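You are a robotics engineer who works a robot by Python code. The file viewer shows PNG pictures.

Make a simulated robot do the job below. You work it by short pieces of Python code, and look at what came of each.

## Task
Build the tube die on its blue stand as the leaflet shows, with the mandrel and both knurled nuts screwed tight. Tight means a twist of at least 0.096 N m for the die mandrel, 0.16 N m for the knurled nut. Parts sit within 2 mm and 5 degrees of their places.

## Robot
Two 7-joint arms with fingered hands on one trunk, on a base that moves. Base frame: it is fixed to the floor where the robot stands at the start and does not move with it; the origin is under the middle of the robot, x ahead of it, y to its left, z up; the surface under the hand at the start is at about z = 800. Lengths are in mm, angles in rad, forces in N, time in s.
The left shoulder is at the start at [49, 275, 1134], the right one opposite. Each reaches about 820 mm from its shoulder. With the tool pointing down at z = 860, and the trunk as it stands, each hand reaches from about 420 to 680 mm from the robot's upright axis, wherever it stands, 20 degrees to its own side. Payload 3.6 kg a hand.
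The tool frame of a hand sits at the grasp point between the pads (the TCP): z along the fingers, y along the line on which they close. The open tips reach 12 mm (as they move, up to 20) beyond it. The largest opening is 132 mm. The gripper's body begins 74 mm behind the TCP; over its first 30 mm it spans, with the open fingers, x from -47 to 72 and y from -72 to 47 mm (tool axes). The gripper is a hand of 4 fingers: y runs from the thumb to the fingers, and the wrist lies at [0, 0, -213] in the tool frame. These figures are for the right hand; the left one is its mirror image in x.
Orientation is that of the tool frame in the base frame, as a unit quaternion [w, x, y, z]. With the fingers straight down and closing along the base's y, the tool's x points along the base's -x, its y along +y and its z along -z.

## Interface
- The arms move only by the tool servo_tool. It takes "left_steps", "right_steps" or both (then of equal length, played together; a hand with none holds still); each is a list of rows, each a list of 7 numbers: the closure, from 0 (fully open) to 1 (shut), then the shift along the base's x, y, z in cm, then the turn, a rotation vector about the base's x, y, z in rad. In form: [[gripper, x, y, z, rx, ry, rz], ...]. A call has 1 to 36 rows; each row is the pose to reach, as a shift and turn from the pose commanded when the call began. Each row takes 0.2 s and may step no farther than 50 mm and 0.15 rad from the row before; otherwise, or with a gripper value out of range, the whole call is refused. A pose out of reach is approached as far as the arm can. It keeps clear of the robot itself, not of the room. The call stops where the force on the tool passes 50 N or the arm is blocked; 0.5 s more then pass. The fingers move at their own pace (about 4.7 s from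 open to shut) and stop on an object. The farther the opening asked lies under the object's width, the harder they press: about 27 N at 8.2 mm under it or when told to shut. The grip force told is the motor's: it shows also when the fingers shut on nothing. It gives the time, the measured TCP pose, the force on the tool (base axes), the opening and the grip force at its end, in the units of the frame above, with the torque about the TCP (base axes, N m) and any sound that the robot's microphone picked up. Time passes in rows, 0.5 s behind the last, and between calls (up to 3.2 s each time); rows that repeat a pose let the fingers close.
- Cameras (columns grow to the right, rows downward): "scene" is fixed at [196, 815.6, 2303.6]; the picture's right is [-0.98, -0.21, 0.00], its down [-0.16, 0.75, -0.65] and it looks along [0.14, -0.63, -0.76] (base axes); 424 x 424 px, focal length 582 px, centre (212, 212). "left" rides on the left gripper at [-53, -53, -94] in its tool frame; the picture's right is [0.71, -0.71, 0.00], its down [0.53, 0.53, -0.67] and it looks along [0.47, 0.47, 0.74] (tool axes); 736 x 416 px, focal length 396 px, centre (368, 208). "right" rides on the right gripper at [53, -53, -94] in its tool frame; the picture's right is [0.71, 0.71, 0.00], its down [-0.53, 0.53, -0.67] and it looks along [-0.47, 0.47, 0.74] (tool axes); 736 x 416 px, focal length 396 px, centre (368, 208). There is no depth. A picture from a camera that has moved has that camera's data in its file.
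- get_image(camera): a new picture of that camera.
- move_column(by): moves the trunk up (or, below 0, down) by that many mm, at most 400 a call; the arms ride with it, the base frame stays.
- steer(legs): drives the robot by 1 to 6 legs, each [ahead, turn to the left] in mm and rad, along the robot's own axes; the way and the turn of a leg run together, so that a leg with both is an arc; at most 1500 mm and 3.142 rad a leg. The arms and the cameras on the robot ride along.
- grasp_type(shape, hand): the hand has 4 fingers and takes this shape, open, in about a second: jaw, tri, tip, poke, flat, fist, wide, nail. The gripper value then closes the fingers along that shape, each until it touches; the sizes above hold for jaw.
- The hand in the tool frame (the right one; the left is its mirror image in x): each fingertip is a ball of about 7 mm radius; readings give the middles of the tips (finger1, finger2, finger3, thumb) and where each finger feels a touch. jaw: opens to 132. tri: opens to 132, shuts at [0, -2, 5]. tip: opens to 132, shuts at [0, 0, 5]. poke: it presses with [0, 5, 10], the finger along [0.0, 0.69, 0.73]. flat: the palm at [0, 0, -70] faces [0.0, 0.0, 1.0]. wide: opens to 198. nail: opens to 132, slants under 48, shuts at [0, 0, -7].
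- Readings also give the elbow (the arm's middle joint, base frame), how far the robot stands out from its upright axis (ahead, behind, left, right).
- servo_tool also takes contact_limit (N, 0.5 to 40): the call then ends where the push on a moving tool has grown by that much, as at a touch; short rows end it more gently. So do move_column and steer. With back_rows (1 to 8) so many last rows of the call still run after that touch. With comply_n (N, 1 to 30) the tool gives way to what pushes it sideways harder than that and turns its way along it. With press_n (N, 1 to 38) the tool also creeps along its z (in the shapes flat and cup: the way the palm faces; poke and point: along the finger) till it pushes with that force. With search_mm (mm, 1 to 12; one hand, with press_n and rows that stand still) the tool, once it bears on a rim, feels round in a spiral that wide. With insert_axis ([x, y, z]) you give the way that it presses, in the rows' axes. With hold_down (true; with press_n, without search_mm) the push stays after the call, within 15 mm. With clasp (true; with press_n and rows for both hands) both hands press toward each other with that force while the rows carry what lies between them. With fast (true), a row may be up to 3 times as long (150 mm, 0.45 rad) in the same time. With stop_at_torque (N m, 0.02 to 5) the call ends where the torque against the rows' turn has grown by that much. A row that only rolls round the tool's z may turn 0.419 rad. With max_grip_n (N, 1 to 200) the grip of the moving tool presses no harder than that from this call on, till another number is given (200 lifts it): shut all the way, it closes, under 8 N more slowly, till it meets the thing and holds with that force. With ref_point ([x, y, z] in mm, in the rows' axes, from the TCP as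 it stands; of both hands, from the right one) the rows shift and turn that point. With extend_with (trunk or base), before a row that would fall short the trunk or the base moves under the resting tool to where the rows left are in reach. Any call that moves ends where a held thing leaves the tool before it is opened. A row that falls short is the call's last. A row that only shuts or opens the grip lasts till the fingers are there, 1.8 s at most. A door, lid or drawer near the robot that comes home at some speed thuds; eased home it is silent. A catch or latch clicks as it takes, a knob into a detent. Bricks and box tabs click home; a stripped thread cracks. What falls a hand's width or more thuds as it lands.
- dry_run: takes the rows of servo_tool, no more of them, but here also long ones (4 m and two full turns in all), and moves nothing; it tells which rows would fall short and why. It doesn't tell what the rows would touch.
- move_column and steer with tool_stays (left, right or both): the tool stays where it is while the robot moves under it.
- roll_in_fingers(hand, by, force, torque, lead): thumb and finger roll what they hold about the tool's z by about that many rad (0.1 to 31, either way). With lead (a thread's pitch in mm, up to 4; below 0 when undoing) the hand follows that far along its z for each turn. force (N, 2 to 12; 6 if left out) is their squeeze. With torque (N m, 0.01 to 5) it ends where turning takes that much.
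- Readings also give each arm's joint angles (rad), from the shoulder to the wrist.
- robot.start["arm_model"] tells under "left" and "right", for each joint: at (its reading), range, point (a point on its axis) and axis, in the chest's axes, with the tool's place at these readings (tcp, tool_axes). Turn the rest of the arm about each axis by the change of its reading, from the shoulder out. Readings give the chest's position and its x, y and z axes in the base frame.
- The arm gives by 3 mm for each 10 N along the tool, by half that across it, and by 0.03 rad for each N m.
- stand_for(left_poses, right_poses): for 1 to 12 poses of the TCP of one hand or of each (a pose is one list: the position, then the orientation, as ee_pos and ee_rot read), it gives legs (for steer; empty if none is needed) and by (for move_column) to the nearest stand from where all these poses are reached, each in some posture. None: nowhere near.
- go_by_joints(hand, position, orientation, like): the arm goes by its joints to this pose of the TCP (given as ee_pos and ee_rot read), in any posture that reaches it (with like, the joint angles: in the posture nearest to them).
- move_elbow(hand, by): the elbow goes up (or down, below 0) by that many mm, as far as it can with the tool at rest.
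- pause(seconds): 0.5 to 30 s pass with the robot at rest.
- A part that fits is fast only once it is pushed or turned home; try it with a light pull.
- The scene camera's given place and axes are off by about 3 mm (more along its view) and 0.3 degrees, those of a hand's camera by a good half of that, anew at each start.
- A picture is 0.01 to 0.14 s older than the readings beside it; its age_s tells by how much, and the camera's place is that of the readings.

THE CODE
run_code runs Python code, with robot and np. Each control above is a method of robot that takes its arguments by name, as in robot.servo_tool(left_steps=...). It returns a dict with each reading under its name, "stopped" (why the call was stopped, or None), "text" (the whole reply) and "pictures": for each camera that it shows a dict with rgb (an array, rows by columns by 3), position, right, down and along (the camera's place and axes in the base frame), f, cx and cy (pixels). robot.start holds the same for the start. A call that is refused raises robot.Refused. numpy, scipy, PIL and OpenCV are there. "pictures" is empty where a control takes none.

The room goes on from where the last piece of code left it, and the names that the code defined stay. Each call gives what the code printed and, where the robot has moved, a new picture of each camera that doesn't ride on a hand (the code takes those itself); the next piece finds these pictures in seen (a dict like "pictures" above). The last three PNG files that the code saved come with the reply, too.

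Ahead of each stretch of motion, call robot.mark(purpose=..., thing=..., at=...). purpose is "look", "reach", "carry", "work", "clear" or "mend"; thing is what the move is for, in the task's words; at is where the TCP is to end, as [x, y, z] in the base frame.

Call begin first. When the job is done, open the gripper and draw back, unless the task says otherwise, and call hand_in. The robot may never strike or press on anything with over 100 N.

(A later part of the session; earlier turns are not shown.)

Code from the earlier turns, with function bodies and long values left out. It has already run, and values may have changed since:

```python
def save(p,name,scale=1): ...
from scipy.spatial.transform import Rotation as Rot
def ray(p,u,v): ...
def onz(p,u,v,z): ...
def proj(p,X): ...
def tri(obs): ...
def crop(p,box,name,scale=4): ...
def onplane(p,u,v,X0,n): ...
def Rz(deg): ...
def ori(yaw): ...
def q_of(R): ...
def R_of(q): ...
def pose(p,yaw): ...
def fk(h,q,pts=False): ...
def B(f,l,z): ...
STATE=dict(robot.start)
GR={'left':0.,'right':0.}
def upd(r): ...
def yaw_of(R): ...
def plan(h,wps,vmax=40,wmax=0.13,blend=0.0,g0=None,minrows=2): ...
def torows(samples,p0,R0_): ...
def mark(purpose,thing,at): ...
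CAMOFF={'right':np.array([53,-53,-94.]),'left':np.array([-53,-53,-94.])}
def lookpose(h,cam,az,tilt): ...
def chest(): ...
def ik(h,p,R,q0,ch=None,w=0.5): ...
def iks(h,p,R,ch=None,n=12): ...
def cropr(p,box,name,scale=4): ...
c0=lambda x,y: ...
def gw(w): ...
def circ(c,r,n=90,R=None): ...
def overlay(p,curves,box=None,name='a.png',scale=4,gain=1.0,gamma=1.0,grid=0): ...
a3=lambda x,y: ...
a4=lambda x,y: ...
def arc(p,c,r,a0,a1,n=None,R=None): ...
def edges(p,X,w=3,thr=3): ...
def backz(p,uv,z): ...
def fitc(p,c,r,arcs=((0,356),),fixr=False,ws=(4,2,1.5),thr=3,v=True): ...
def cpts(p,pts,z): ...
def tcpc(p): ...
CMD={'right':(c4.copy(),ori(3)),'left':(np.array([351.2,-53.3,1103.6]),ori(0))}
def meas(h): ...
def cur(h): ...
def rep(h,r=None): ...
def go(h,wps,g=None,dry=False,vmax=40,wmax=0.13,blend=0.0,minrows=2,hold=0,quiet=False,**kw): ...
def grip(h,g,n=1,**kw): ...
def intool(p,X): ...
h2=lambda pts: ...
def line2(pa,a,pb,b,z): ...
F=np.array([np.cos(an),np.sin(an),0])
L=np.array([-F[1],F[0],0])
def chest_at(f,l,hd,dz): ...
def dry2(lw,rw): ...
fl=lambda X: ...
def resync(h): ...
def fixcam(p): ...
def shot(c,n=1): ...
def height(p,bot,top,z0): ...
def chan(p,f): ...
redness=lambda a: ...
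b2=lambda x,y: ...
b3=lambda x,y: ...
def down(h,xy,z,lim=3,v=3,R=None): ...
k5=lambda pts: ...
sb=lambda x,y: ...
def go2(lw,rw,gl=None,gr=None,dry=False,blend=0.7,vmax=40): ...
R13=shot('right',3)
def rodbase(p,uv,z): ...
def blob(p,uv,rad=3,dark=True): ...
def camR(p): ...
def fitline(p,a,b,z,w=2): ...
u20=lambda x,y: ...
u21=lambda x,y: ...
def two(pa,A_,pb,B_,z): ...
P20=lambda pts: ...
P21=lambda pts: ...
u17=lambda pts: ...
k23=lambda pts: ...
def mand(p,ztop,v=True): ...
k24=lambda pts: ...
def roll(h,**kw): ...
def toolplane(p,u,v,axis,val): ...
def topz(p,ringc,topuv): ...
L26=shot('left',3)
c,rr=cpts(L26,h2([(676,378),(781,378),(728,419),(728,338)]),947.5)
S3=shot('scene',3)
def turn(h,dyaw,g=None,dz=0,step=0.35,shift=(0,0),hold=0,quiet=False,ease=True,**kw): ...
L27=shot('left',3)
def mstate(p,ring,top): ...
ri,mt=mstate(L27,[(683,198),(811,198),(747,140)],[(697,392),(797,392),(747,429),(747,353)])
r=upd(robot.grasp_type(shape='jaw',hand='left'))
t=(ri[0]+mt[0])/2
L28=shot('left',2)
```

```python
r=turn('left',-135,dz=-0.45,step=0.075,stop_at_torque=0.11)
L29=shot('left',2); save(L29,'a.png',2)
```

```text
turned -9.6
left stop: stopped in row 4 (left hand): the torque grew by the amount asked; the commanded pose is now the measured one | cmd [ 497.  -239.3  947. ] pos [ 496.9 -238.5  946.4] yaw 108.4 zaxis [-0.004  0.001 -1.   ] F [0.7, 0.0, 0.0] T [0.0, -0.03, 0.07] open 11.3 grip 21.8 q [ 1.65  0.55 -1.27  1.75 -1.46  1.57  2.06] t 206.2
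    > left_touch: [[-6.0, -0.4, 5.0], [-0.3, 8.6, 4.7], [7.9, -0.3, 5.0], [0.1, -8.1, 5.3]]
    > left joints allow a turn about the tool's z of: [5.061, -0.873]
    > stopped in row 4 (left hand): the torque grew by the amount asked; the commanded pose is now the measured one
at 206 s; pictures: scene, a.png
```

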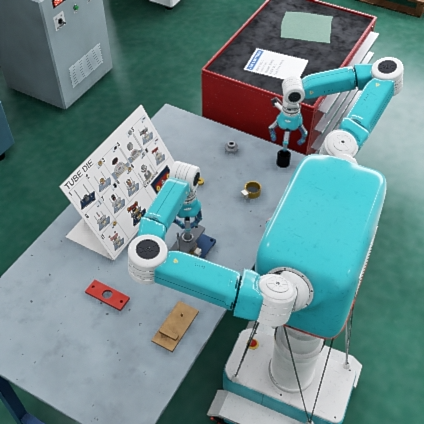

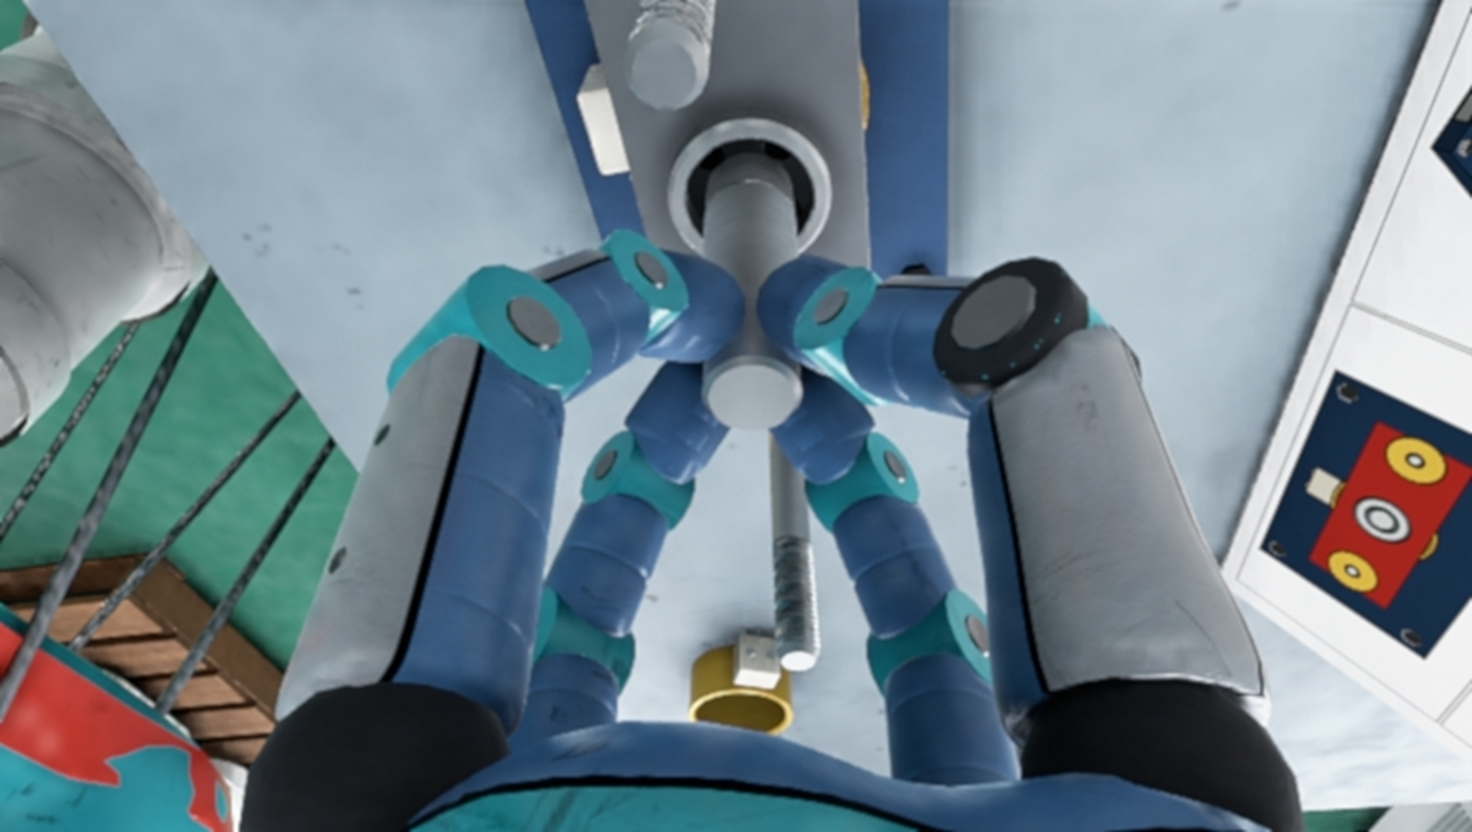

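```python
def tq(h,n=3):
    v=[STATE[h+'_wrist_torque'][2]]
    for i in range(n): v.append(upd(robot.pause(seconds=0.5))[h+'_wrist_torque'][2])
    print('   Tz',v,'mean %.3f'%np.mean(v),'yaw %.1f'%yaw_of(meas(h)[1])); return np.mean(v)
t0=tq('left',2)
r=turn('left',-6,step=0.02,stop_at_torque=float(max(0.05,0.16-t0)),ease=False)
tq('left',3)
```

```text
Tz [0.07, 0.08, 0.1] mean 0.083 yaw 108.2
turned -1.7
left stop: stopped in row 4 (left hand): the torque grew by the amount asked; the commanded pose is now the measured one | cmd [ 497.  -239.3  947. ] pos [ 496.8 -238.6  946.3] yaw 106.6 zaxis [-0.006  0.002 -1.   ] F [1.8, 1.7, 0.6] T [0.0, -0.05, 0.15] open 12.1 grip 21.8 q [ 1.65  0.55 -1.27  1.74 -1.46  1.57  2.03] t 208.4
    > left_touch: [[-6.7, 0.5, 4.9], [-0.4, 8.1, 5.0], [8.9, -0.2, 5.1], [0.3, -8.4, 4.8]]
    > left joints allow a turn about the tool's z of: [4.887, -1.92]
    > stopped in row 4 (left hand): the torque grew by the amount asked; the commanded pose is now the measured one
   Tz [0.15, 0.15, 0.1, 0.14] mean 0.135 yaw 106.6
at 210 s; pictures: scene
```

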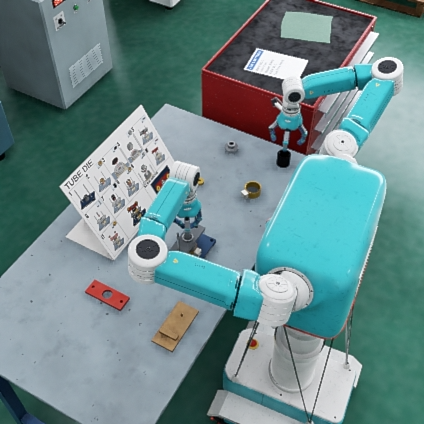

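```python
ha,hb=onz(*c0(298,1188),808),onz(*c0(532,1111),808); print(ha,hb,np.linalg.norm(ha-hb),np.degrees(np.arctan2(*(ha-hb)[[1,0]])))
ang=np.degrees(np.arctan2(*(ha-hb)[[1,0]])); rc=(ha+hb)/2
CMD['left']=(np.array([496.9,-238.9,946.6]),meas('left')[1])
mark('clear','die mandrel',[496.9,-238.9,1005])
grip('left',gw(26),1)
L30=shot('left',3)
go('left',[([496.9,-238.9,990],ori(106.6))],vmax=20,quiet=True)
L31=shot('left',2)
mark('reach','clamp plate',[rc[0],rc[1],812])
wps=[([520,-200,1015],ori(95)),([rc[0]-20,rc[1],980],ori(ang-45+30)),([rc[0],rc[1],890],ori(ang-45))]
if go('left',wps,dry=True,blend=0.7)['text'].startswith('every'): go('left',wps,g=gw(98),blend=0.7)
L32=shot('left',3); save(L32,'a.png',2); overlay(L30,[],(290,30,450,230),'b.png',5)
```

```text
[745.891 -50.382 808.   ] [646.477 -19.903 808.   ] 103.9811026232911 -17.04486446997754
left stop: None | cmd [ 496.9 -238.9  946.6] pos [ 495.8 -238.8  945.5] yaw 106.4 zaxis [-0.008 -0.001 -1.   ] F [-1.0, -0.6, -0.3] T [-0.02, 0.02, -0.02] open 26.6 grip 0.1 q [ 1.65  0.55 -1.27  1.74 -1.46  1.57  2.03] t 211.2
    > left_mean force: [0.46, 0.22, 0.82]
    > right_mean force: [0.18, 0.09, 0.3]
    > left joints allow a turn about the tool's z of: [4.887, -1.92]
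    tips [[-19.5, 0.4, 5.8], [-0.1, 20.5, 4.7], [18.7, 0.2, 5.0], [0.0, -19.4, 5.4]]
25 every row is in reach
left stop: None | cmd [696.2 -35.1 890. ] pos [696.6 -36.3 889.4] yaw -61.9 zaxis [-0.006  0.006 -1.   ] F [-0.8, 0.3, 0.5] T [0.0, 0.02, 0.0] open 97.3 grip 0.1 q [ 1.34  0.88 -1.16  1.36 -1.62  1.58 -1.72] t 218.0
    > left joints allow a turn about the tool's z of: [1.222, -4.712]
at 218 s; pictures: scene, a.png, b.png
```

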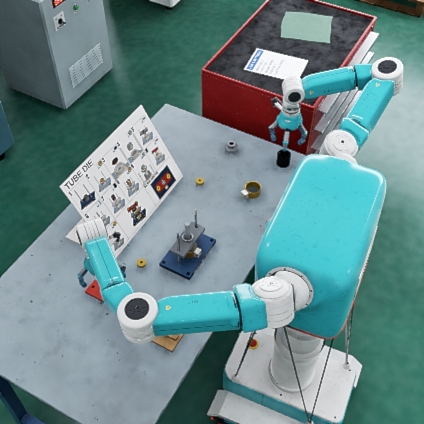

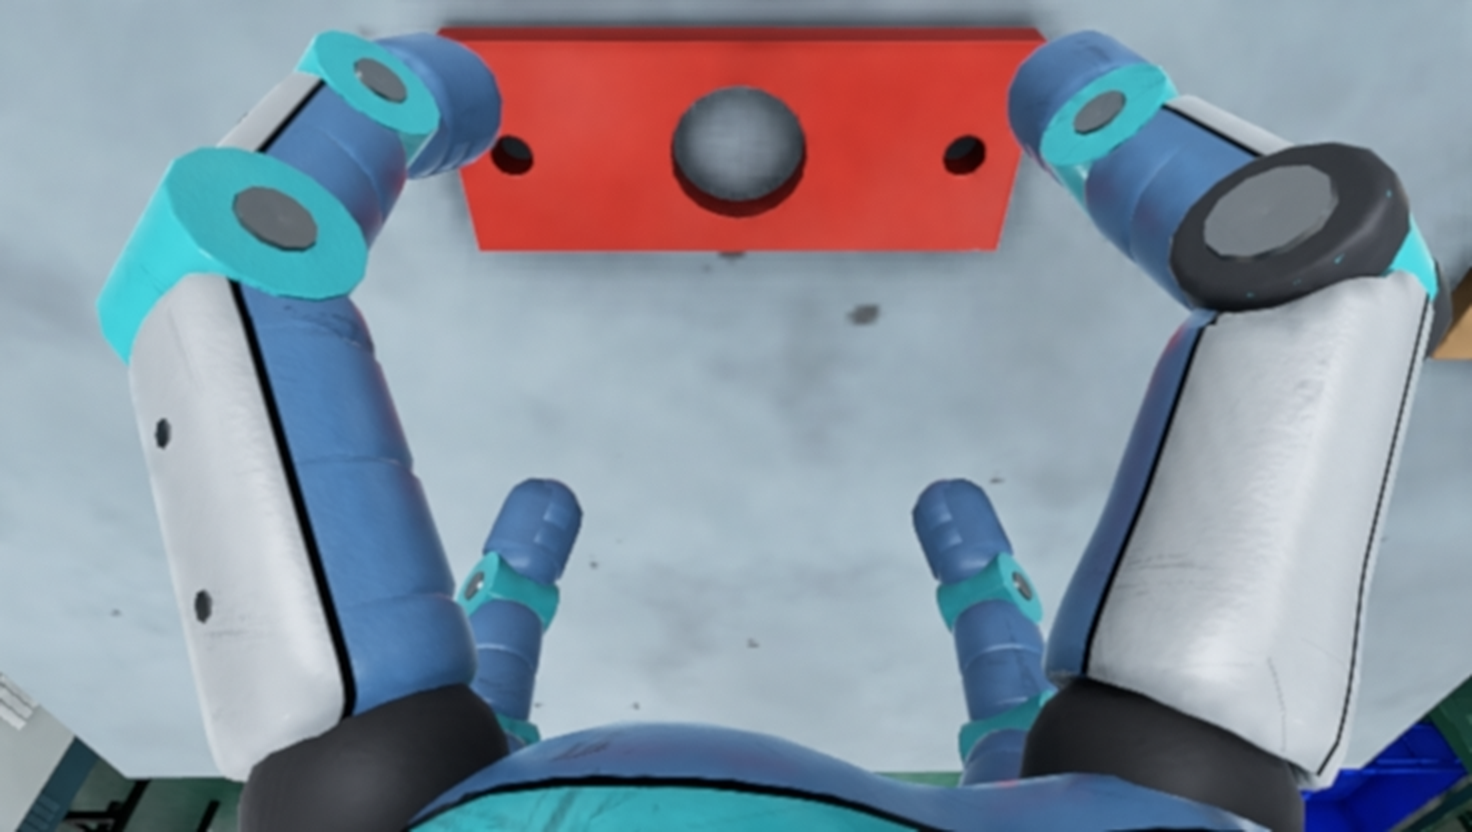

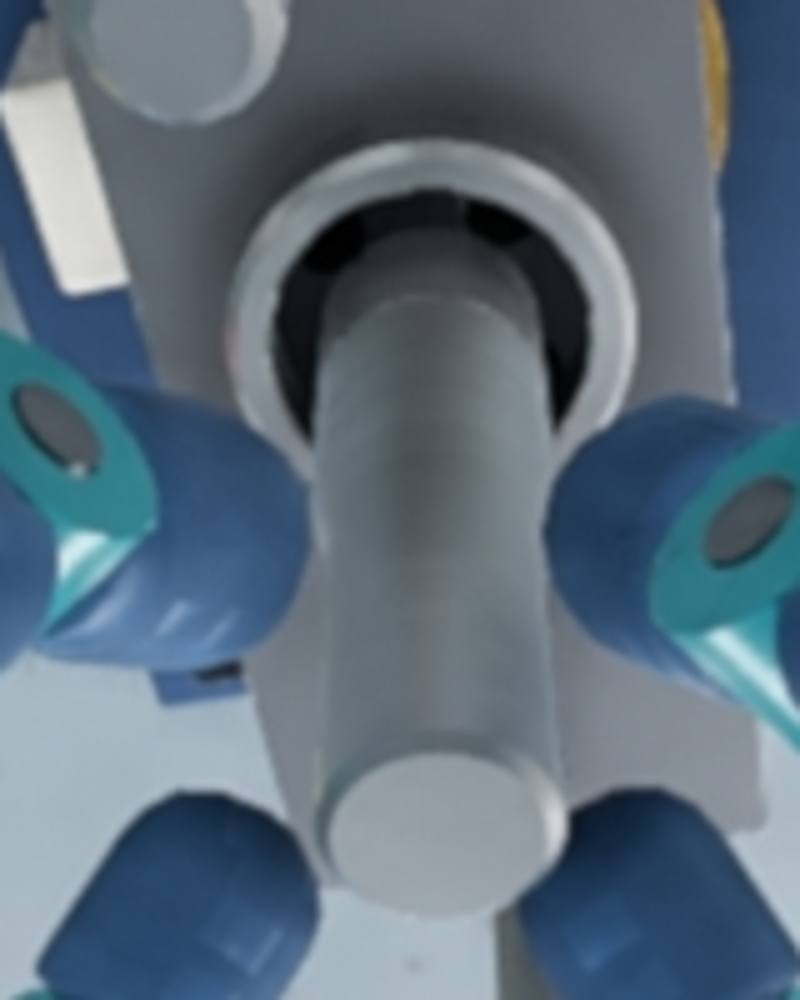

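```python
R23=shot('right',3); print(R23['pos0']-R23['R'].apply(CAMOFF['right'])-R23['cmd'],R23['tcp']-R23['cmd'])
c,rr=cpts(R23,h2([(729,155),(670,120),(790,120),(695,146),(765,146)]),798); bi=fitc(R23,c,rr,[(-65,65)],ws=(2,1))
for z in [840,844,848]:
    c,rr=cpts(R23,h2([(618,157),(843,157),(730,263),(730,48)]),z); to=fitc(R23,c,rr,[(-95,95)],ws=(2,1))
    c,rr=cpts(R23,h2([(730,83),(672,110),(788,110)]),z); ti=fitc(R23,c,rr,[(135,225)],ws=(2,1))
overlay(R23,[circ(*bi)],(290,0,440,145),'a.png',6,gamma=0.45)
```

```text
[-0.931  0.7    3.501] [-0.6  0.1  2.9]
  circle [ 260.611 -708.986  798.   ] r 17.32 n 32 mad 0.03
  circle [ 259.738 -708.065  840.   ] r 25.06 n 47 mad 0.01
  circle [ 259.813 -708.145  840.   ] r 17.55 n 22 mad 0.02
  circle [ 261.018 -709.377  844.   ] r 24.46 n 47 mad 0.01
  circle [ 261.091 -709.455  844.   ] r 17.14 n 22 mad 0.02
  circle [ 262.299 -710.69   848.   ] r 23.87 n 47 mad 0.01
  circle [ 262.369 -710.766  848.   ] r 16.72 n 22 mad 0.02
at 218 s; pictures: a.png
```

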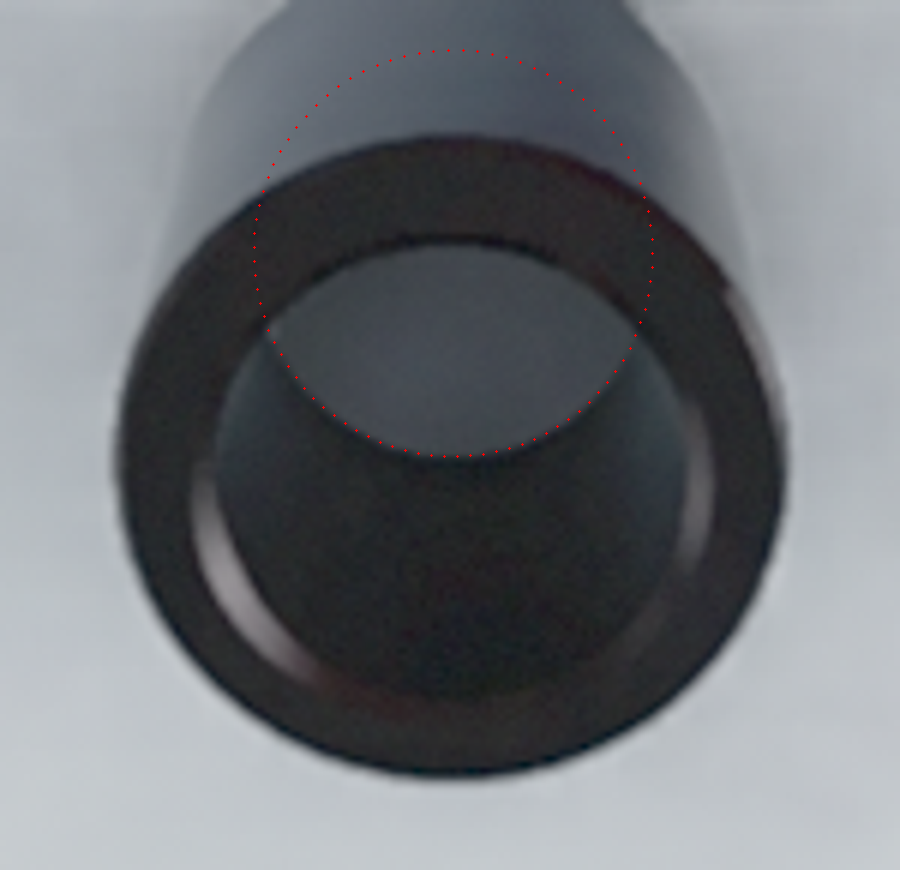

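```python
mark('reach','die body',[260.9,-709.3,838])
go('right',[([260.9,-709.3,870],None),([260.9,-709.3,838],None)],g=gw(66),vmax=25)
R24=shot('right',2)
grip('right',1,3,max_grip_n=18)
R25=shot('right',2)
mark('carry','die body',[498.1,-239,920])
if 42<STATE['right_opening']<50:
    wps=[([260.9,-709.3,900],None),([420,-400,1022],ori(113)),([498.1,-239,1025],ori(118.2)),([498.1,-239,998],None)]
    if go('right',wps,dry=True,blend=0.6,vmax=35)['text'].startswith('every'): go('right',wps,blend=0.6,vmax=35)
R26=shot('right',3); overlay(R25,[],(250,20,490,280),'a.png',3,gamma=0.6); overlay(R26,[],None,'b.png',2,gamma=0.7)
```

```text
right stop: None | cmd [ 260.9 -709.3  838. ] pos [ 258.3 -708.6  840.7] yaw 90.0 zaxis [-0.006  0.    -1.   ] F [0.1, 0.0, 0.8] T [0.01, 0.03, 0.03] open 65.3 grip 0.0 q [ 1.61  2.02 -2.06  2.29 -1.63  1.04  0.32] t 219.6
    > right joints allow a turn about the tool's z of: [2.618, -3.316]
right stop: None | cmd [ 260.9 -709.3  838. ] pos [ 259.3 -709.3  839.2] yaw 89.8 zaxis [-0.007  0.001 -1.   ] F [0.0, -0.5, -0.9] T [0.02, -0.03, 0.0] open 43.9 grip 18.1 q [ 1.6   2.02 -2.07  2.29 -1.64  1.03  0.32] t 221.3
    > left_mean force: [-0.17, -0.09, -0.01]
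    > right_mean force: [-0.03, 0.06, 0.08]
    > right_touch: [[24.7, 0.4, 5.5], [-0.3, 25.5, 4.0], [-24.1, -0.1, 4.9], [0.0, -23.8, 5.2]]
    > right joints allow a turn about the tool's z of: [2.618, -3.316]
    tips [[29.1, 0.1, 5.1], [-0.3, 28.7, 5.4], [-27.7, 0.1, 5.2], [0.2, -27.6, 5.2]]
21 every row is in reach
right stop: None | cmd [ 498.1 -239.   998. ] pos [ 497.3 -239.1 1000.4] yaw 118.0 zaxis [-0.009 -0.004 -1.   ] F [0.8, -0.8, -4.4] T [0.05, 0.01, 0.02] open 43.9 grip 17.7 q [ 2.07  0.46 -1.59  1.55 -1.07  1.34  0.72] t 225.9
    > right_touch: [[25.5, 0.0, 5.4], [0.3, 24.7, 5.2], [-24.9, -0.7, 4.7], [-0.3, -23.8, 4.7]]
    > right joints allow a turn about the tool's z of: [2.967, -3.84]
at 226 s; pictures: scene, a.png, b.png
```

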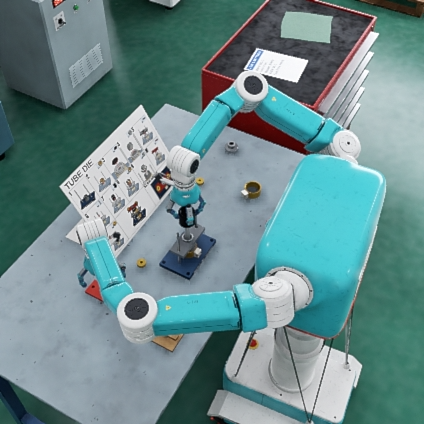

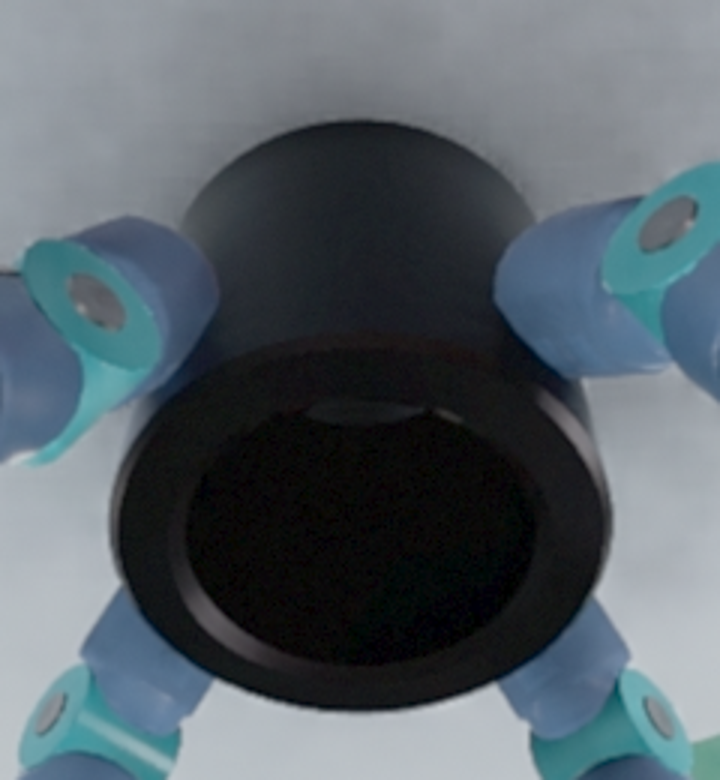

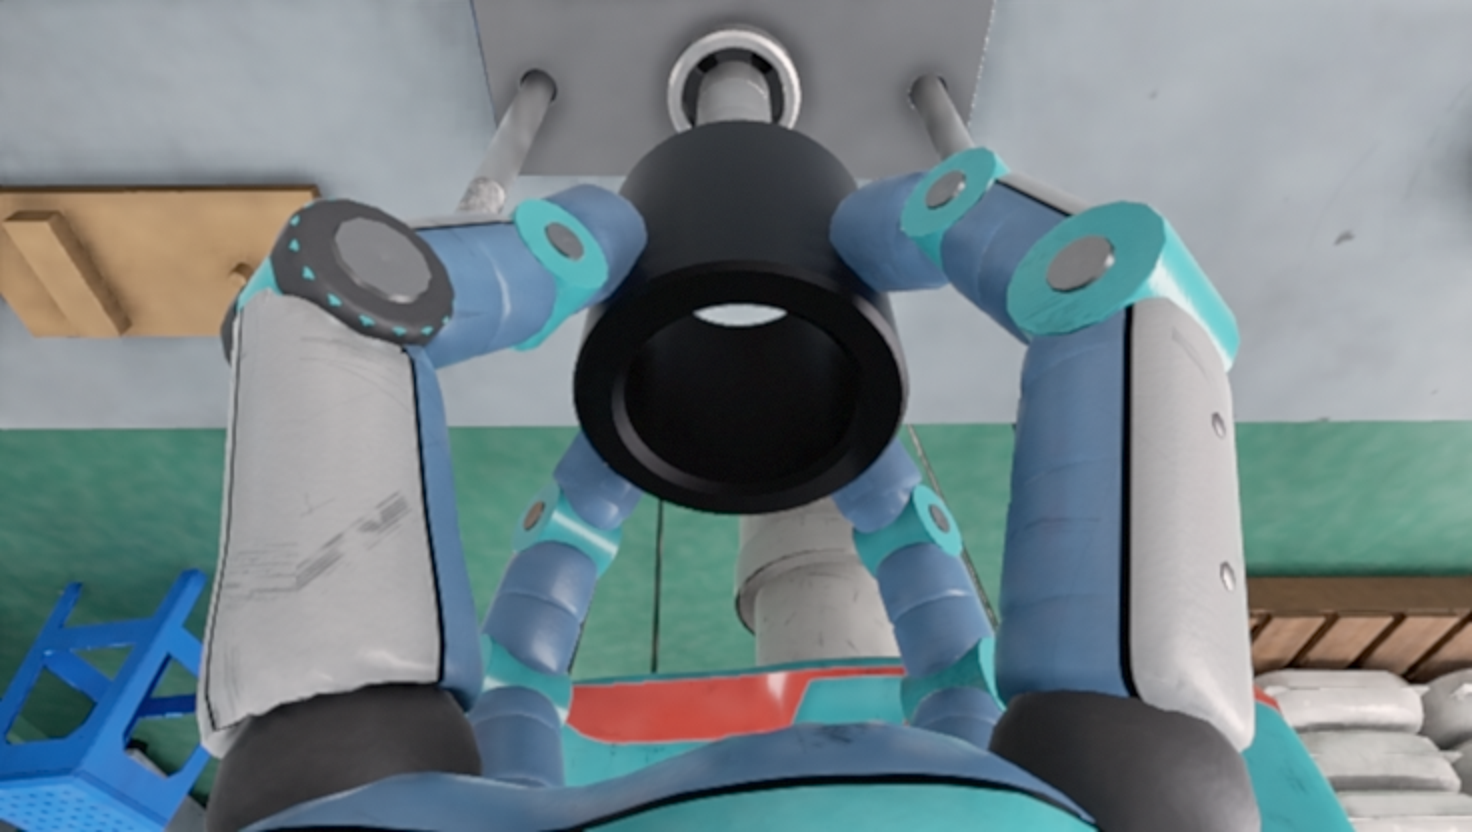

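```python
ri=fitc(R26,cpts(R26,h2([(683,97),(786,97),(734,47)]),886)[0],13.2,[(80,280)],ws=(2,1))
bb=fitc(R26,[498.1,-239,958.5],24.4,[(115,245)],ws=(4,2,1))
bt=fitc(R26,[498.1,-239,1004],24.4,[(-90,90)],ws=(4,2,1))
t=np.array([498.1,-239])+(ri[0]-bb[0])[:2]; print(t)
assert np.linalg.norm(t-[498.1,-239])<3
go('right',[([*t,980],None),([*t,932],None)],vmax=15)
R27=shot('right',3)
bb=fitc(R27,[*t,892.5],24.4,[(115,245)],ws=(4,2,1))
overlay(R27,[circ(ri[0]+[0,0,-7]+51.3*L,4.65),circ(ri[0]+[0,0,-7]-51.3*L,4.65),np.linspace(ri[0]+[0,0,-7]+24.6*F-60*L,ri[0]+[0,0,-7]+24.6*F+60*L,50)],None,'a.png',2,gamma=0.7)
```

```text
circle [ 497.904 -238.545  886.   ] r 13.29 n 50 mad 0.07
  circle [ 497.549 -239.423  958.5  ] r 24.63 n 29 mad 0.02
  circle [ 497.604 -239.317 1004.   ] r 24.46 n 45 mad 0.06
[ 498.454 -238.122]
right stop: None | cmd [ 498.5 -238.1  932. ] pos [ 497.8 -236.6  935.4] yaw 118.0 zaxis [-0.008 -0.002 -1.   ] F [-0.1, 0.5, -3.6] T [0.01, 0.0, 0.02] open 43.8 grip 18.3 q [ 1.98  0.4  -1.66  1.58 -1.17  1.23  0.77] t 227.8
    > right_touch: [[24.9, -0.3, 5.8], [0.4, 24.9, 5.9], [-23.8, -0.3, 5.3], [-0.1, -24.3, 5.0]]
    > right joints allow a turn about the tool's z of: [2.618, -3.84]
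  circle [ 498.306 -238.838  892.5  ] r 24.49 n 30 mad 0.02
at 228 s; pictures: scene, a.png
```

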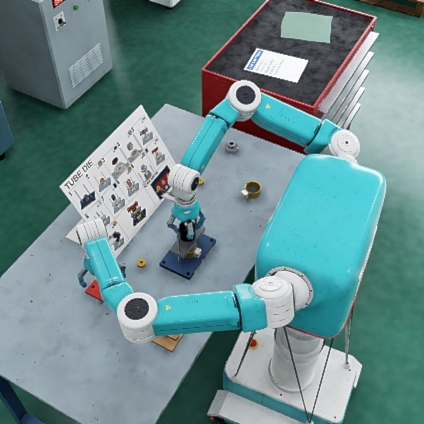

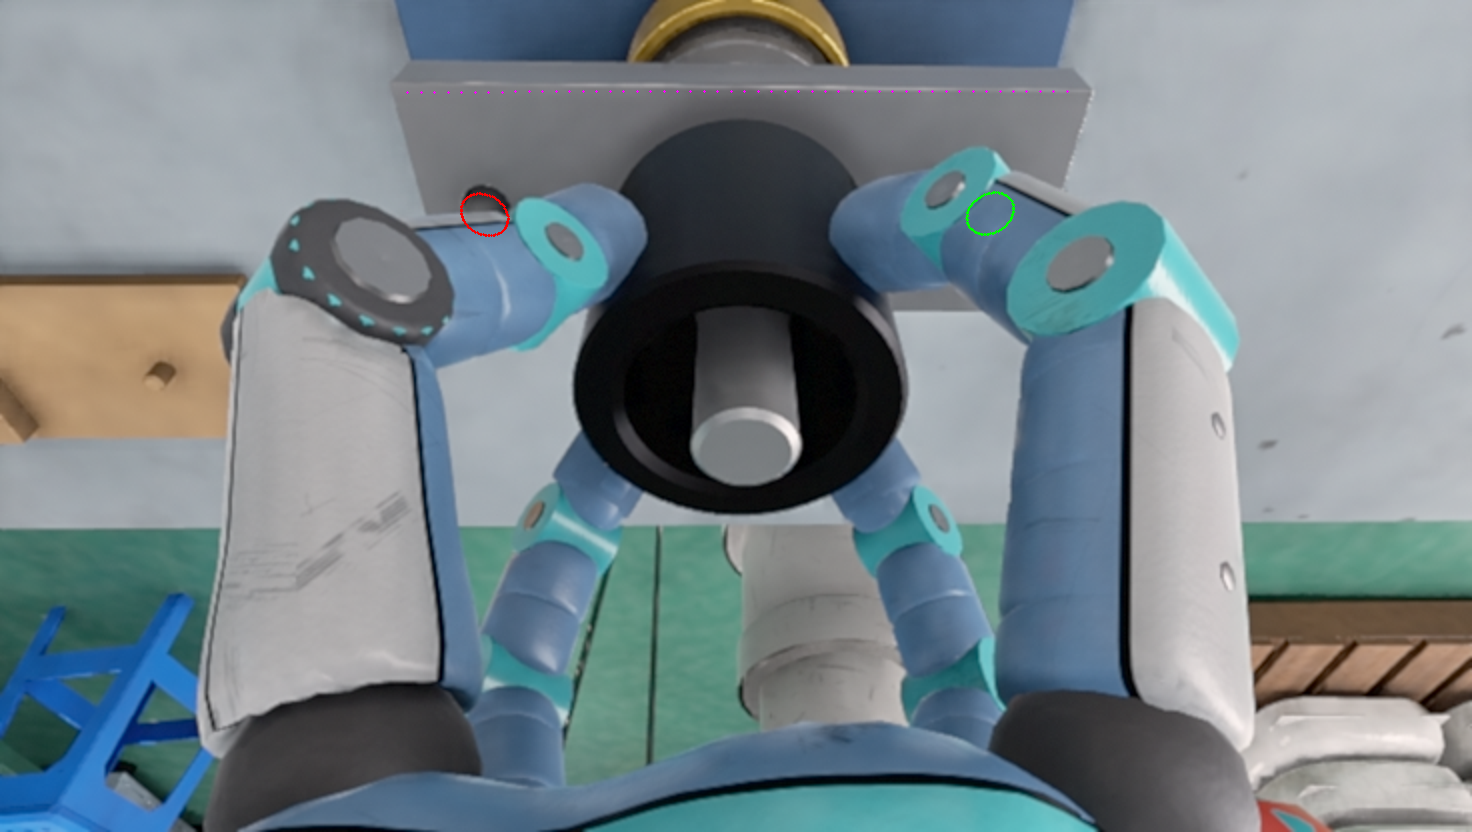

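```python
Lp=np.linalg.norm(onz(R13,467/2,262/2,824)-onz(R13,1003/2,257/2,824)); print(Lp)
for z in [876,877.5,879]:
    a,b=onz(R27,391/2,82.5/2,z),onz(R27,1092/2,88.5/2,z); print(z,np.linalg.norm(a-b),(a+b)/2-24.6*F)
c,rr=cpts(R27,h2([(691,446),(802,444),(746,485),(746,406)]),948); mt=fitc(R27,c,7.48,ws=(2,1),fixr=True)
```

```text
127.58874837357075
876 129.60367309705325 [ 497.644 -239.473  876.   ]
877.5 128.30273197153292 [ 498.165 -239.61   877.5  ]
879 127.0017908460126 [ 498.686 -239.747  879.   ]
  circle [ 499.321 -239.648  948.091] r 7.48 n 89 mad 0.04
at 228 s; pictures: none, as the robot has not moved
```

```python
down('right',t+[0.2,-0.8],913,lim=6,v=2)
R28=shot('right',3); overlay(R28,[],(250,20,490,280),'a.png',4,gamma=0.7)
```

```text
right stop: stopped in row 11 (right hand): the force on the tool changed by as much as was asked; the commanded pose now lies on the row's line, as far along as the tool got | cmd [ 498.7 -238.9  917.8] pos [ 496.2 -239.8  921.2] yaw 117.9 zaxis [-0.006  0.001 -1.   ] F [0.3, -0.1, -1.4] T [0.03, -0.03, 0.0] open 43.9 grip 17.4 q [ 1.96  0.4  -1.68  1.59 -1.19  1.2   0.78] t 230.4
    > right_touch: [[24.9, 0.2, 4.4], [0.4, 25.0, 5.2], [-24.5, 0.1, 4.9], [0.8, -24.1, 5.1]]
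    > right joints allow a turn about the tool's z of: [2.618, -3.84]
    > stopped in row 11 (right hand): the force on the tool changed by as much as was asked; the commanded pose now lies on the row's line, as far along as the tool got
at 230 s; pictures: scene, a.png
```

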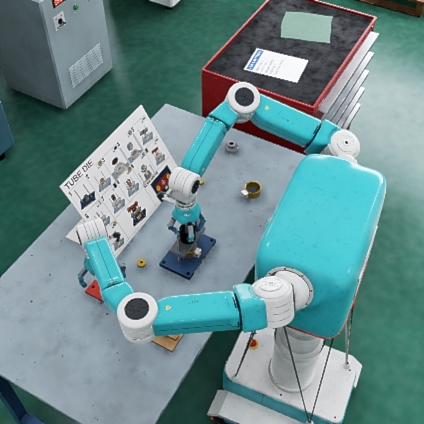

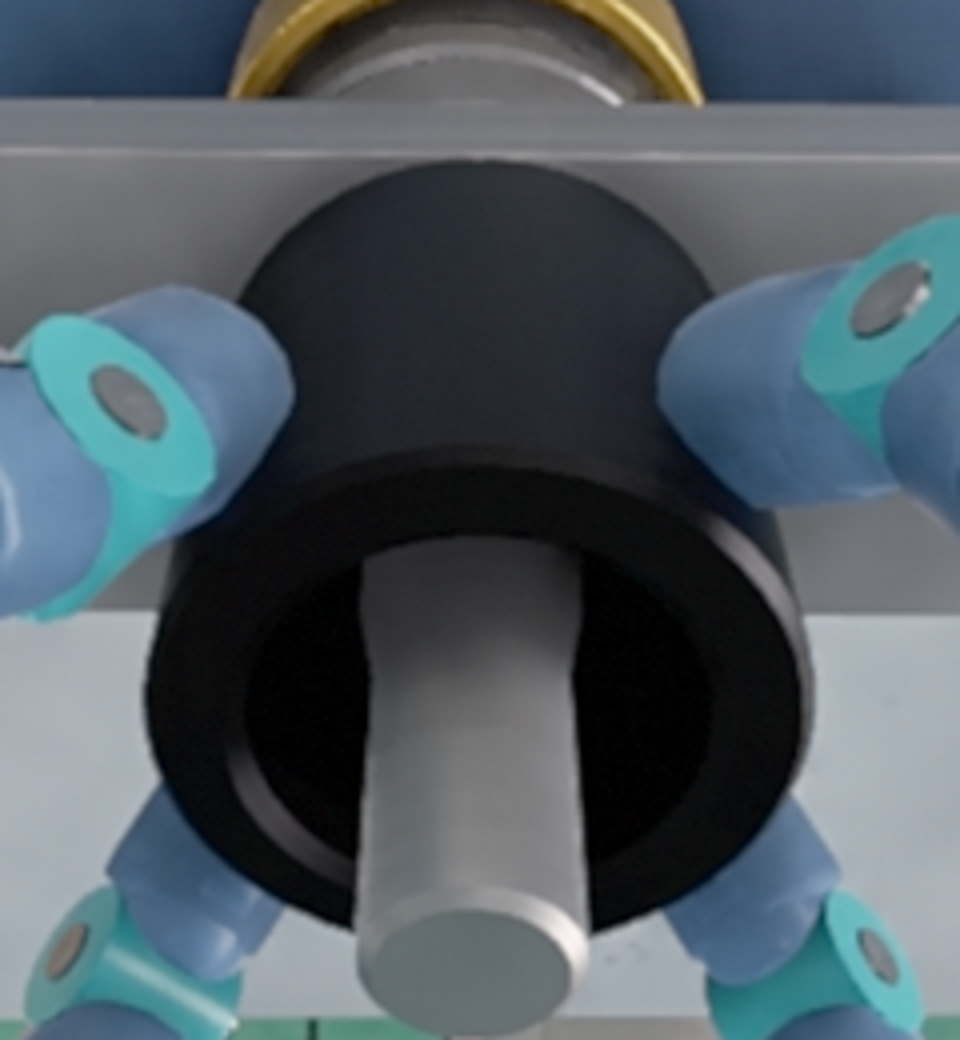

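```python
mark('clear','die body',[498.7,-238.9,1000])
grip('right',gw(64),1)
R29=shot('right',2)
mark('reach','heater band',[346,-544.5,821])
wps=[([498.7,-238.9,1010],None),([400,-430,1000],ori(70)),([346,-544.5,930],ori(25)),([346,-544.5,873],ori(9))]
if go('right',wps,dry=True,blend=0.6)['text'].startswith('every'): go('right',wps,g=gw(80),blend=0.6)
R30=shot('right',3); save(R30,'a.png',2); overlay(R29,[],(250,20,490,290),'b.png',3,gamma=0.7)
```

```text
right stop: None | cmd [ 498.7 -238.9  917.8] pos [ 497.5 -239.2  920.3] yaw 117.9 zaxis [-0.007 -0.    -1.   ] F [-0.2, 0.2, 0.0] T [-0.01, 0.01, -0.02] open 63.2 grip 0.0 q [ 1.96  0.39 -1.68  1.59 -1.19  1.2   0.78] t 231.7
    > left_mean force: [0.01, 0.24, 0.02]
    > right_mean force: [-0.01, -0.16, 0.36]
    > right joints allow a turn about the tool's z of: [2.618, -3.84]
    tips [[38.0, 0.2, 5.1], [0.5, 38.4, 4.8], [-38.0, -1.0, 4.7], [0.4, -39.2, 6.6]]
19 every row is in reach
right stop: None | cmd [ 346.  -544.5  873. ] pos [ 343.2 -544.2  876.4] yaw 9.1 zaxis [ 0.003  0.008 -1.   ] F [-0.4, 0.1, 0.4] T [0.03, -0.04, -0.03] open 79.9 grip 0.0 q [ 1.93  1.45 -2.13  2.43 -1.59  1.01  2.44] t 236.0
    > right joints allow a turn about the tool's z of: [0.524, -5.411]
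at 236 s; pictures: scene, a.png, b.png
```

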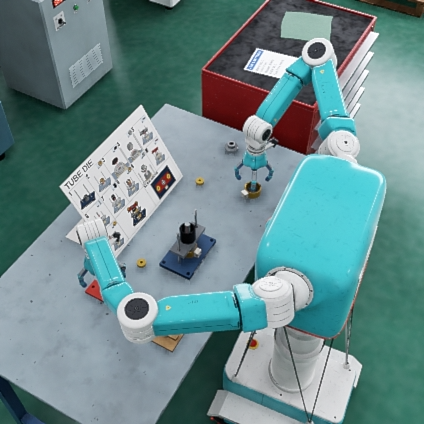

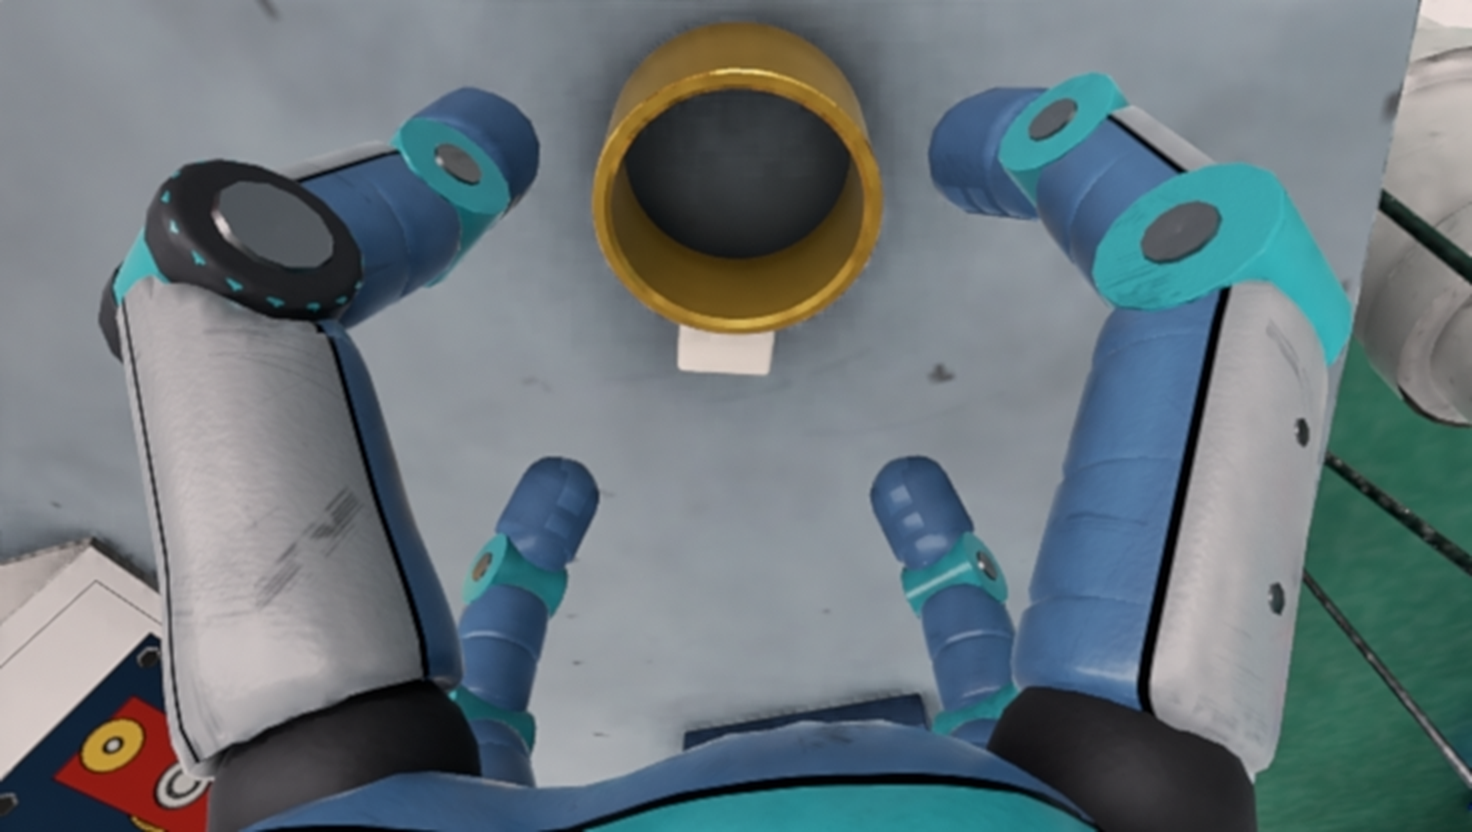

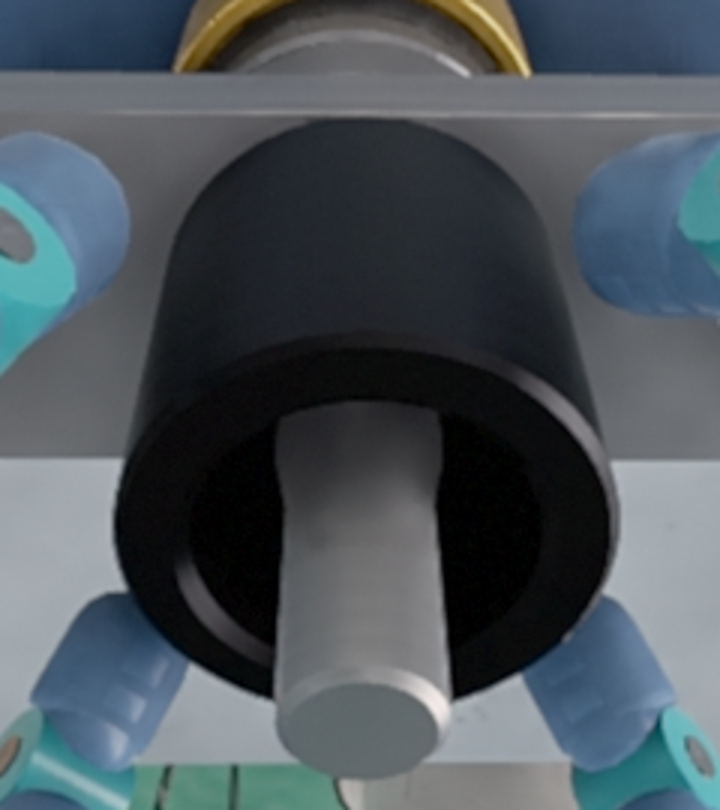

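```python
c,rr=cpts(R30,h2([(592,203),(884,203),(738,334),(738,67)]),824); o=fitc(R30,c,28.6,[(-100,100)],ws=(3,2,1),fixr=True)
b=fitc(R30,[*o[0][:2],o[0][2]-26.3],28.6,[(120,240)],ws=(2,1))
ta,tb=onz(R30,677/2,371/2,o[0][2]-3),onz(R30,770/2,376/2,o[0][2]-3)
az1=np.degrees(np.arctan2(*((ta+tb)/2-o[0])[[1,0]])); az2=np.degrees(np.arctan2(*(tb-ta)[[1,0]]))-90; print(az1,az2)
yw=(az1+az2)/2-45; t=(o[0]+b[0])/2
go('right',[([t[0],t[1],845],ori(yw)),([t[0],t[1],819.5],None)],g=gw(74),vmax=20)
grip('right',1,3,max_grip_n=15)
R31=shot('right',2)
mark('carry','heater band',[498.7,-238.9,900])
if 50<STATE['right_opening']<58:
    wps=[([t[0],t[1],890],ori(yw+12)),([430,-380,1005],ori(85)),([498.7,-238.9,1008],ori(118.3)),([498.7,-238.9,985],None)]
    if go('right',wps,dry=True,blend=0.6,vmax=35)['text'].startswith('every'): go('right',wps,blend=0.6,vmax=35)
R32=shot('right',3); save(R32,'a.png',2)
```

```text
circle [ 345.543 -544.944  823.012] r 28.60 n 50 mad 0.09
  circle [ 345.388 -545.06   796.712] r 28.79 n 30 mad 0.02
49.60886976154935 49.982724763667875
right stop: None | cmd [ 345.5 -545.   819.5] pos [ 344.1 -544.1  823.6] yaw 4.9 zaxis [-0.002  0.006 -1.   ] F [-0.2, 0.2, 0.3] T [0.0, 0.0, 0.0] open 72.9 grip 0.1 q [ 1.79  1.35 -2.18  2.38 -1.77  0.9   2.61] t 237.3
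    > right joints allow a turn about the tool's z of: [0.349, -5.585]
right stop: None | cmd [ 345.5 -545.   819.5] pos [ 344.1 -544.1  823.7] yaw 5.0 zaxis [-0.002  0.006 -1.   ] F [-0.3, -0.1, -0.6] T [0.02, 0.03, -0.06] open 52.6 grip 15.2 q [ 1.79  1.35 -2.18  2.38 -1.76  0.9   2.61] t 239.1
    > left_mean force: [0.13, 0.1, -0.03]
    > right_mean force: [0.01, 0.0, 0.2]
    > right_touch: [[30.6, 1.2, 5.1], [-0.4, 29.7, 5.0], [-27.7, 0.3, 5.6], [1.5, -27.9, 5.4]]
    > right joints allow a turn about the tool's z of: [0.349, -5.585]
    tips [[32.6, -0.5, 4.9], [0.4, 34.4, 5.2], [-31.8, -0.8, 5.3], [-0.5, -32.1, 5.3]]
19 every row is in reach
right stop: None | cmd [ 498.7 -238.9  985. ] pos [ 498.6 -237.7  989. ] yaw 118.2 zaxis [-0.003  0.002 -1.   ] F [-1.0, -0.3, -0.6] T [-0.01, -0.03, 0.05] open 52.7 grip 15.1 q [ 2.04  0.45 -1.58  1.57 -1.11  1.32  0.74] t 243.4
    > right_touch: [[28.1, 1.0, 5.7], [0.8, 29.9, 4.5], [-27.7, 0.8, 4.8], [1.2, -28.9, 5.0]]
    > right joints allow a turn about the tool's z of: [2.967, -3.84]
at 243 s; pictures: scene, a.png
```

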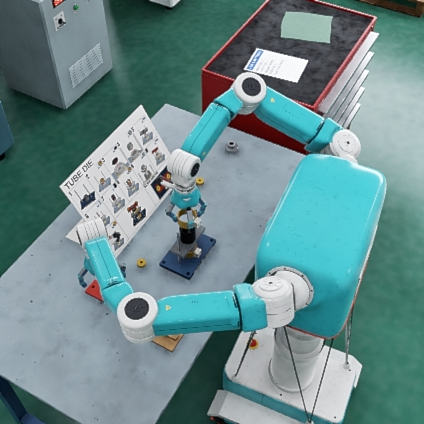

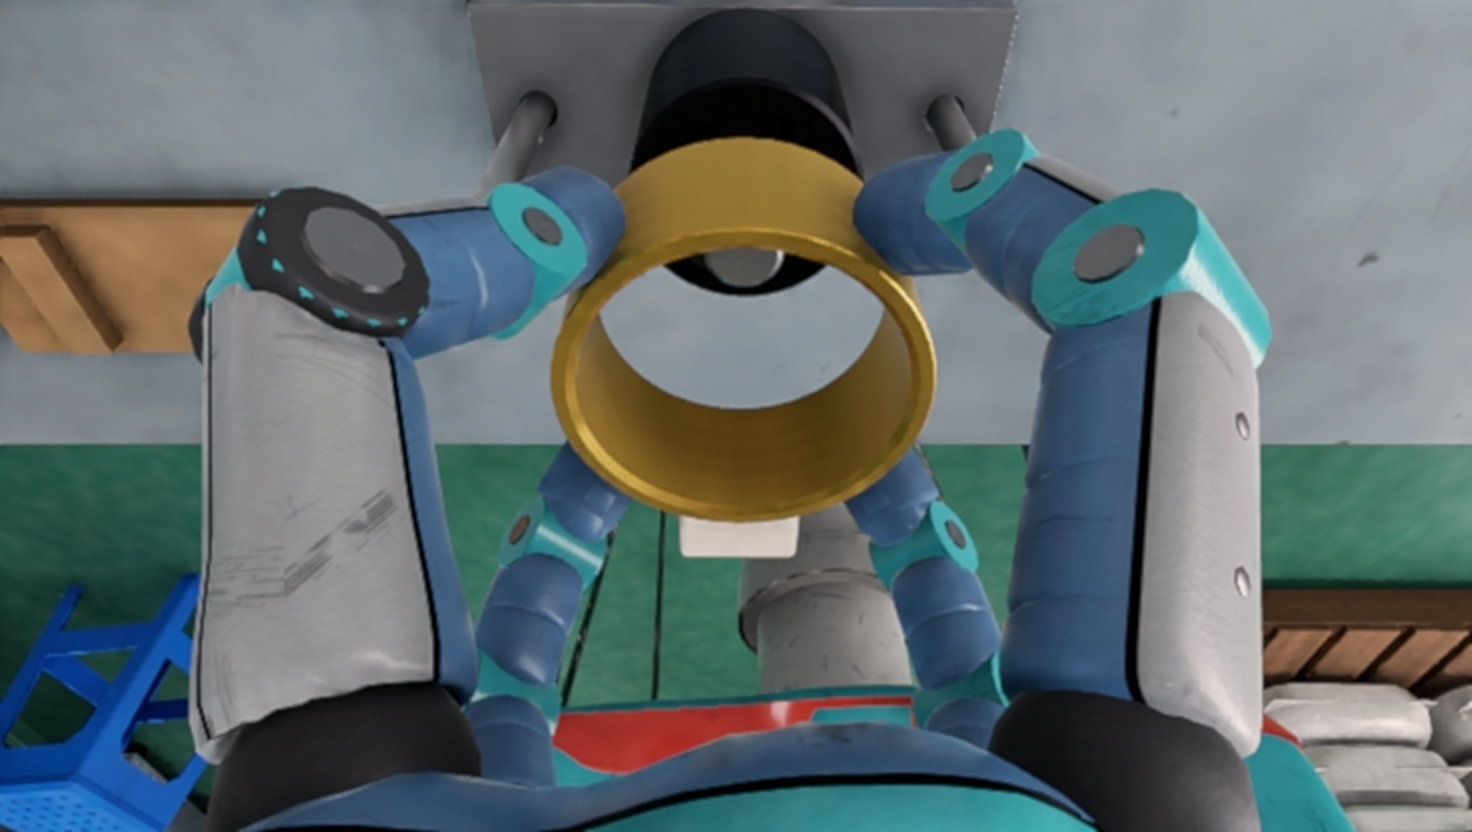

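```python
def bandin(p):
    c,rr=cpts(p,h2([(551,372),(937,372),(744,522),(744,225)]),p['cmd'][2]+3); o=fitc(p,c,28.65,[(-100,100)],ws=(3,2,1),fixr=True)
    bi=fitc(p,o[0]-[0,0,26.5],25.3,[(-60,60)],ws=(2,1)); return o,bi
o,bi=bandin(R32)
bt=fitc(R32,[498.5,-239,922.5],24.45,[(-42,42)],ws=(4,2,1)); bb=fitc(R32,[498.5,-239,877],24.45,[(115,245)],ws=(4,2,1))
t=np.array([498.7,-238.9])+((bt[0]+bb[0])/2-(o[0]+bi[0])/2)[:2]; print(t)
assert np.linalg.norm(t-[498.7,-238.9])<3
go('right',[([*t,975],ori(119)),([*t,952],None)],vmax=12)
R33=shot('right',3); o,bi=bandin(R33); bt=fitc(R33,bt[0],24.45,[(-85,85)],ws=(3,2,1)); bb=fitc(R33,bb[0],24.45,[(115,245)],ws=(4,2,1))
overlay(R33,[circ(*bt),circ(*bi)],(250,20,490,290),'a.png',4,gamma=0.7)
```

```text
circle [ 497.588 -239.07   988.318] r 28.65 n 50 mad 0.08
  circle [ 497.613 -239.053  961.818] r 25.40 n 30 mad 0.01
  circle [ 497.16  -240.124  922.5  ] r 24.87 n 21 mad 0.01
  circle [ 497.299 -240.146  877.   ] r 24.84 n 32 mad 0.01
[ 498.329 -239.973]
right stop: None | cmd [ 498.3 -240.   952. ] pos [ 497.7 -239.3  954. ] yaw 118.7 zaxis [-0.003  0.002 -1.   ] F [-0.8, 0.6, -1.1] T [-0.03, -0.03, 0.02] open 52.7 grip 15.1 q [ 1.99  0.43 -1.62  1.59 -1.16  1.26  0.75] t 245.0
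    > right_touch: [[29.5, 1.3, 5.4], [0.5, 30.4, 5.4], [-28.2, 1.4, 4.7], [1.0, -28.7, 5.6]]
    > right joints allow a turn about the tool's z of: [2.793, -3.84]
  circle [ 497.28  -239.988  955.378] r 28.65 n 50 mad 0.11
  circle [ 497.22  -239.884  928.878] r 25.46 n 30 mad 0.01
  circle [ 496.972 -239.574  922.5  ] r 24.92 n 32 mad 0.02
  circle [ 497.23  -239.571  877.   ] r 24.91 n 32 mad 0.02
at 245 s; pictures: scene, a.png
```

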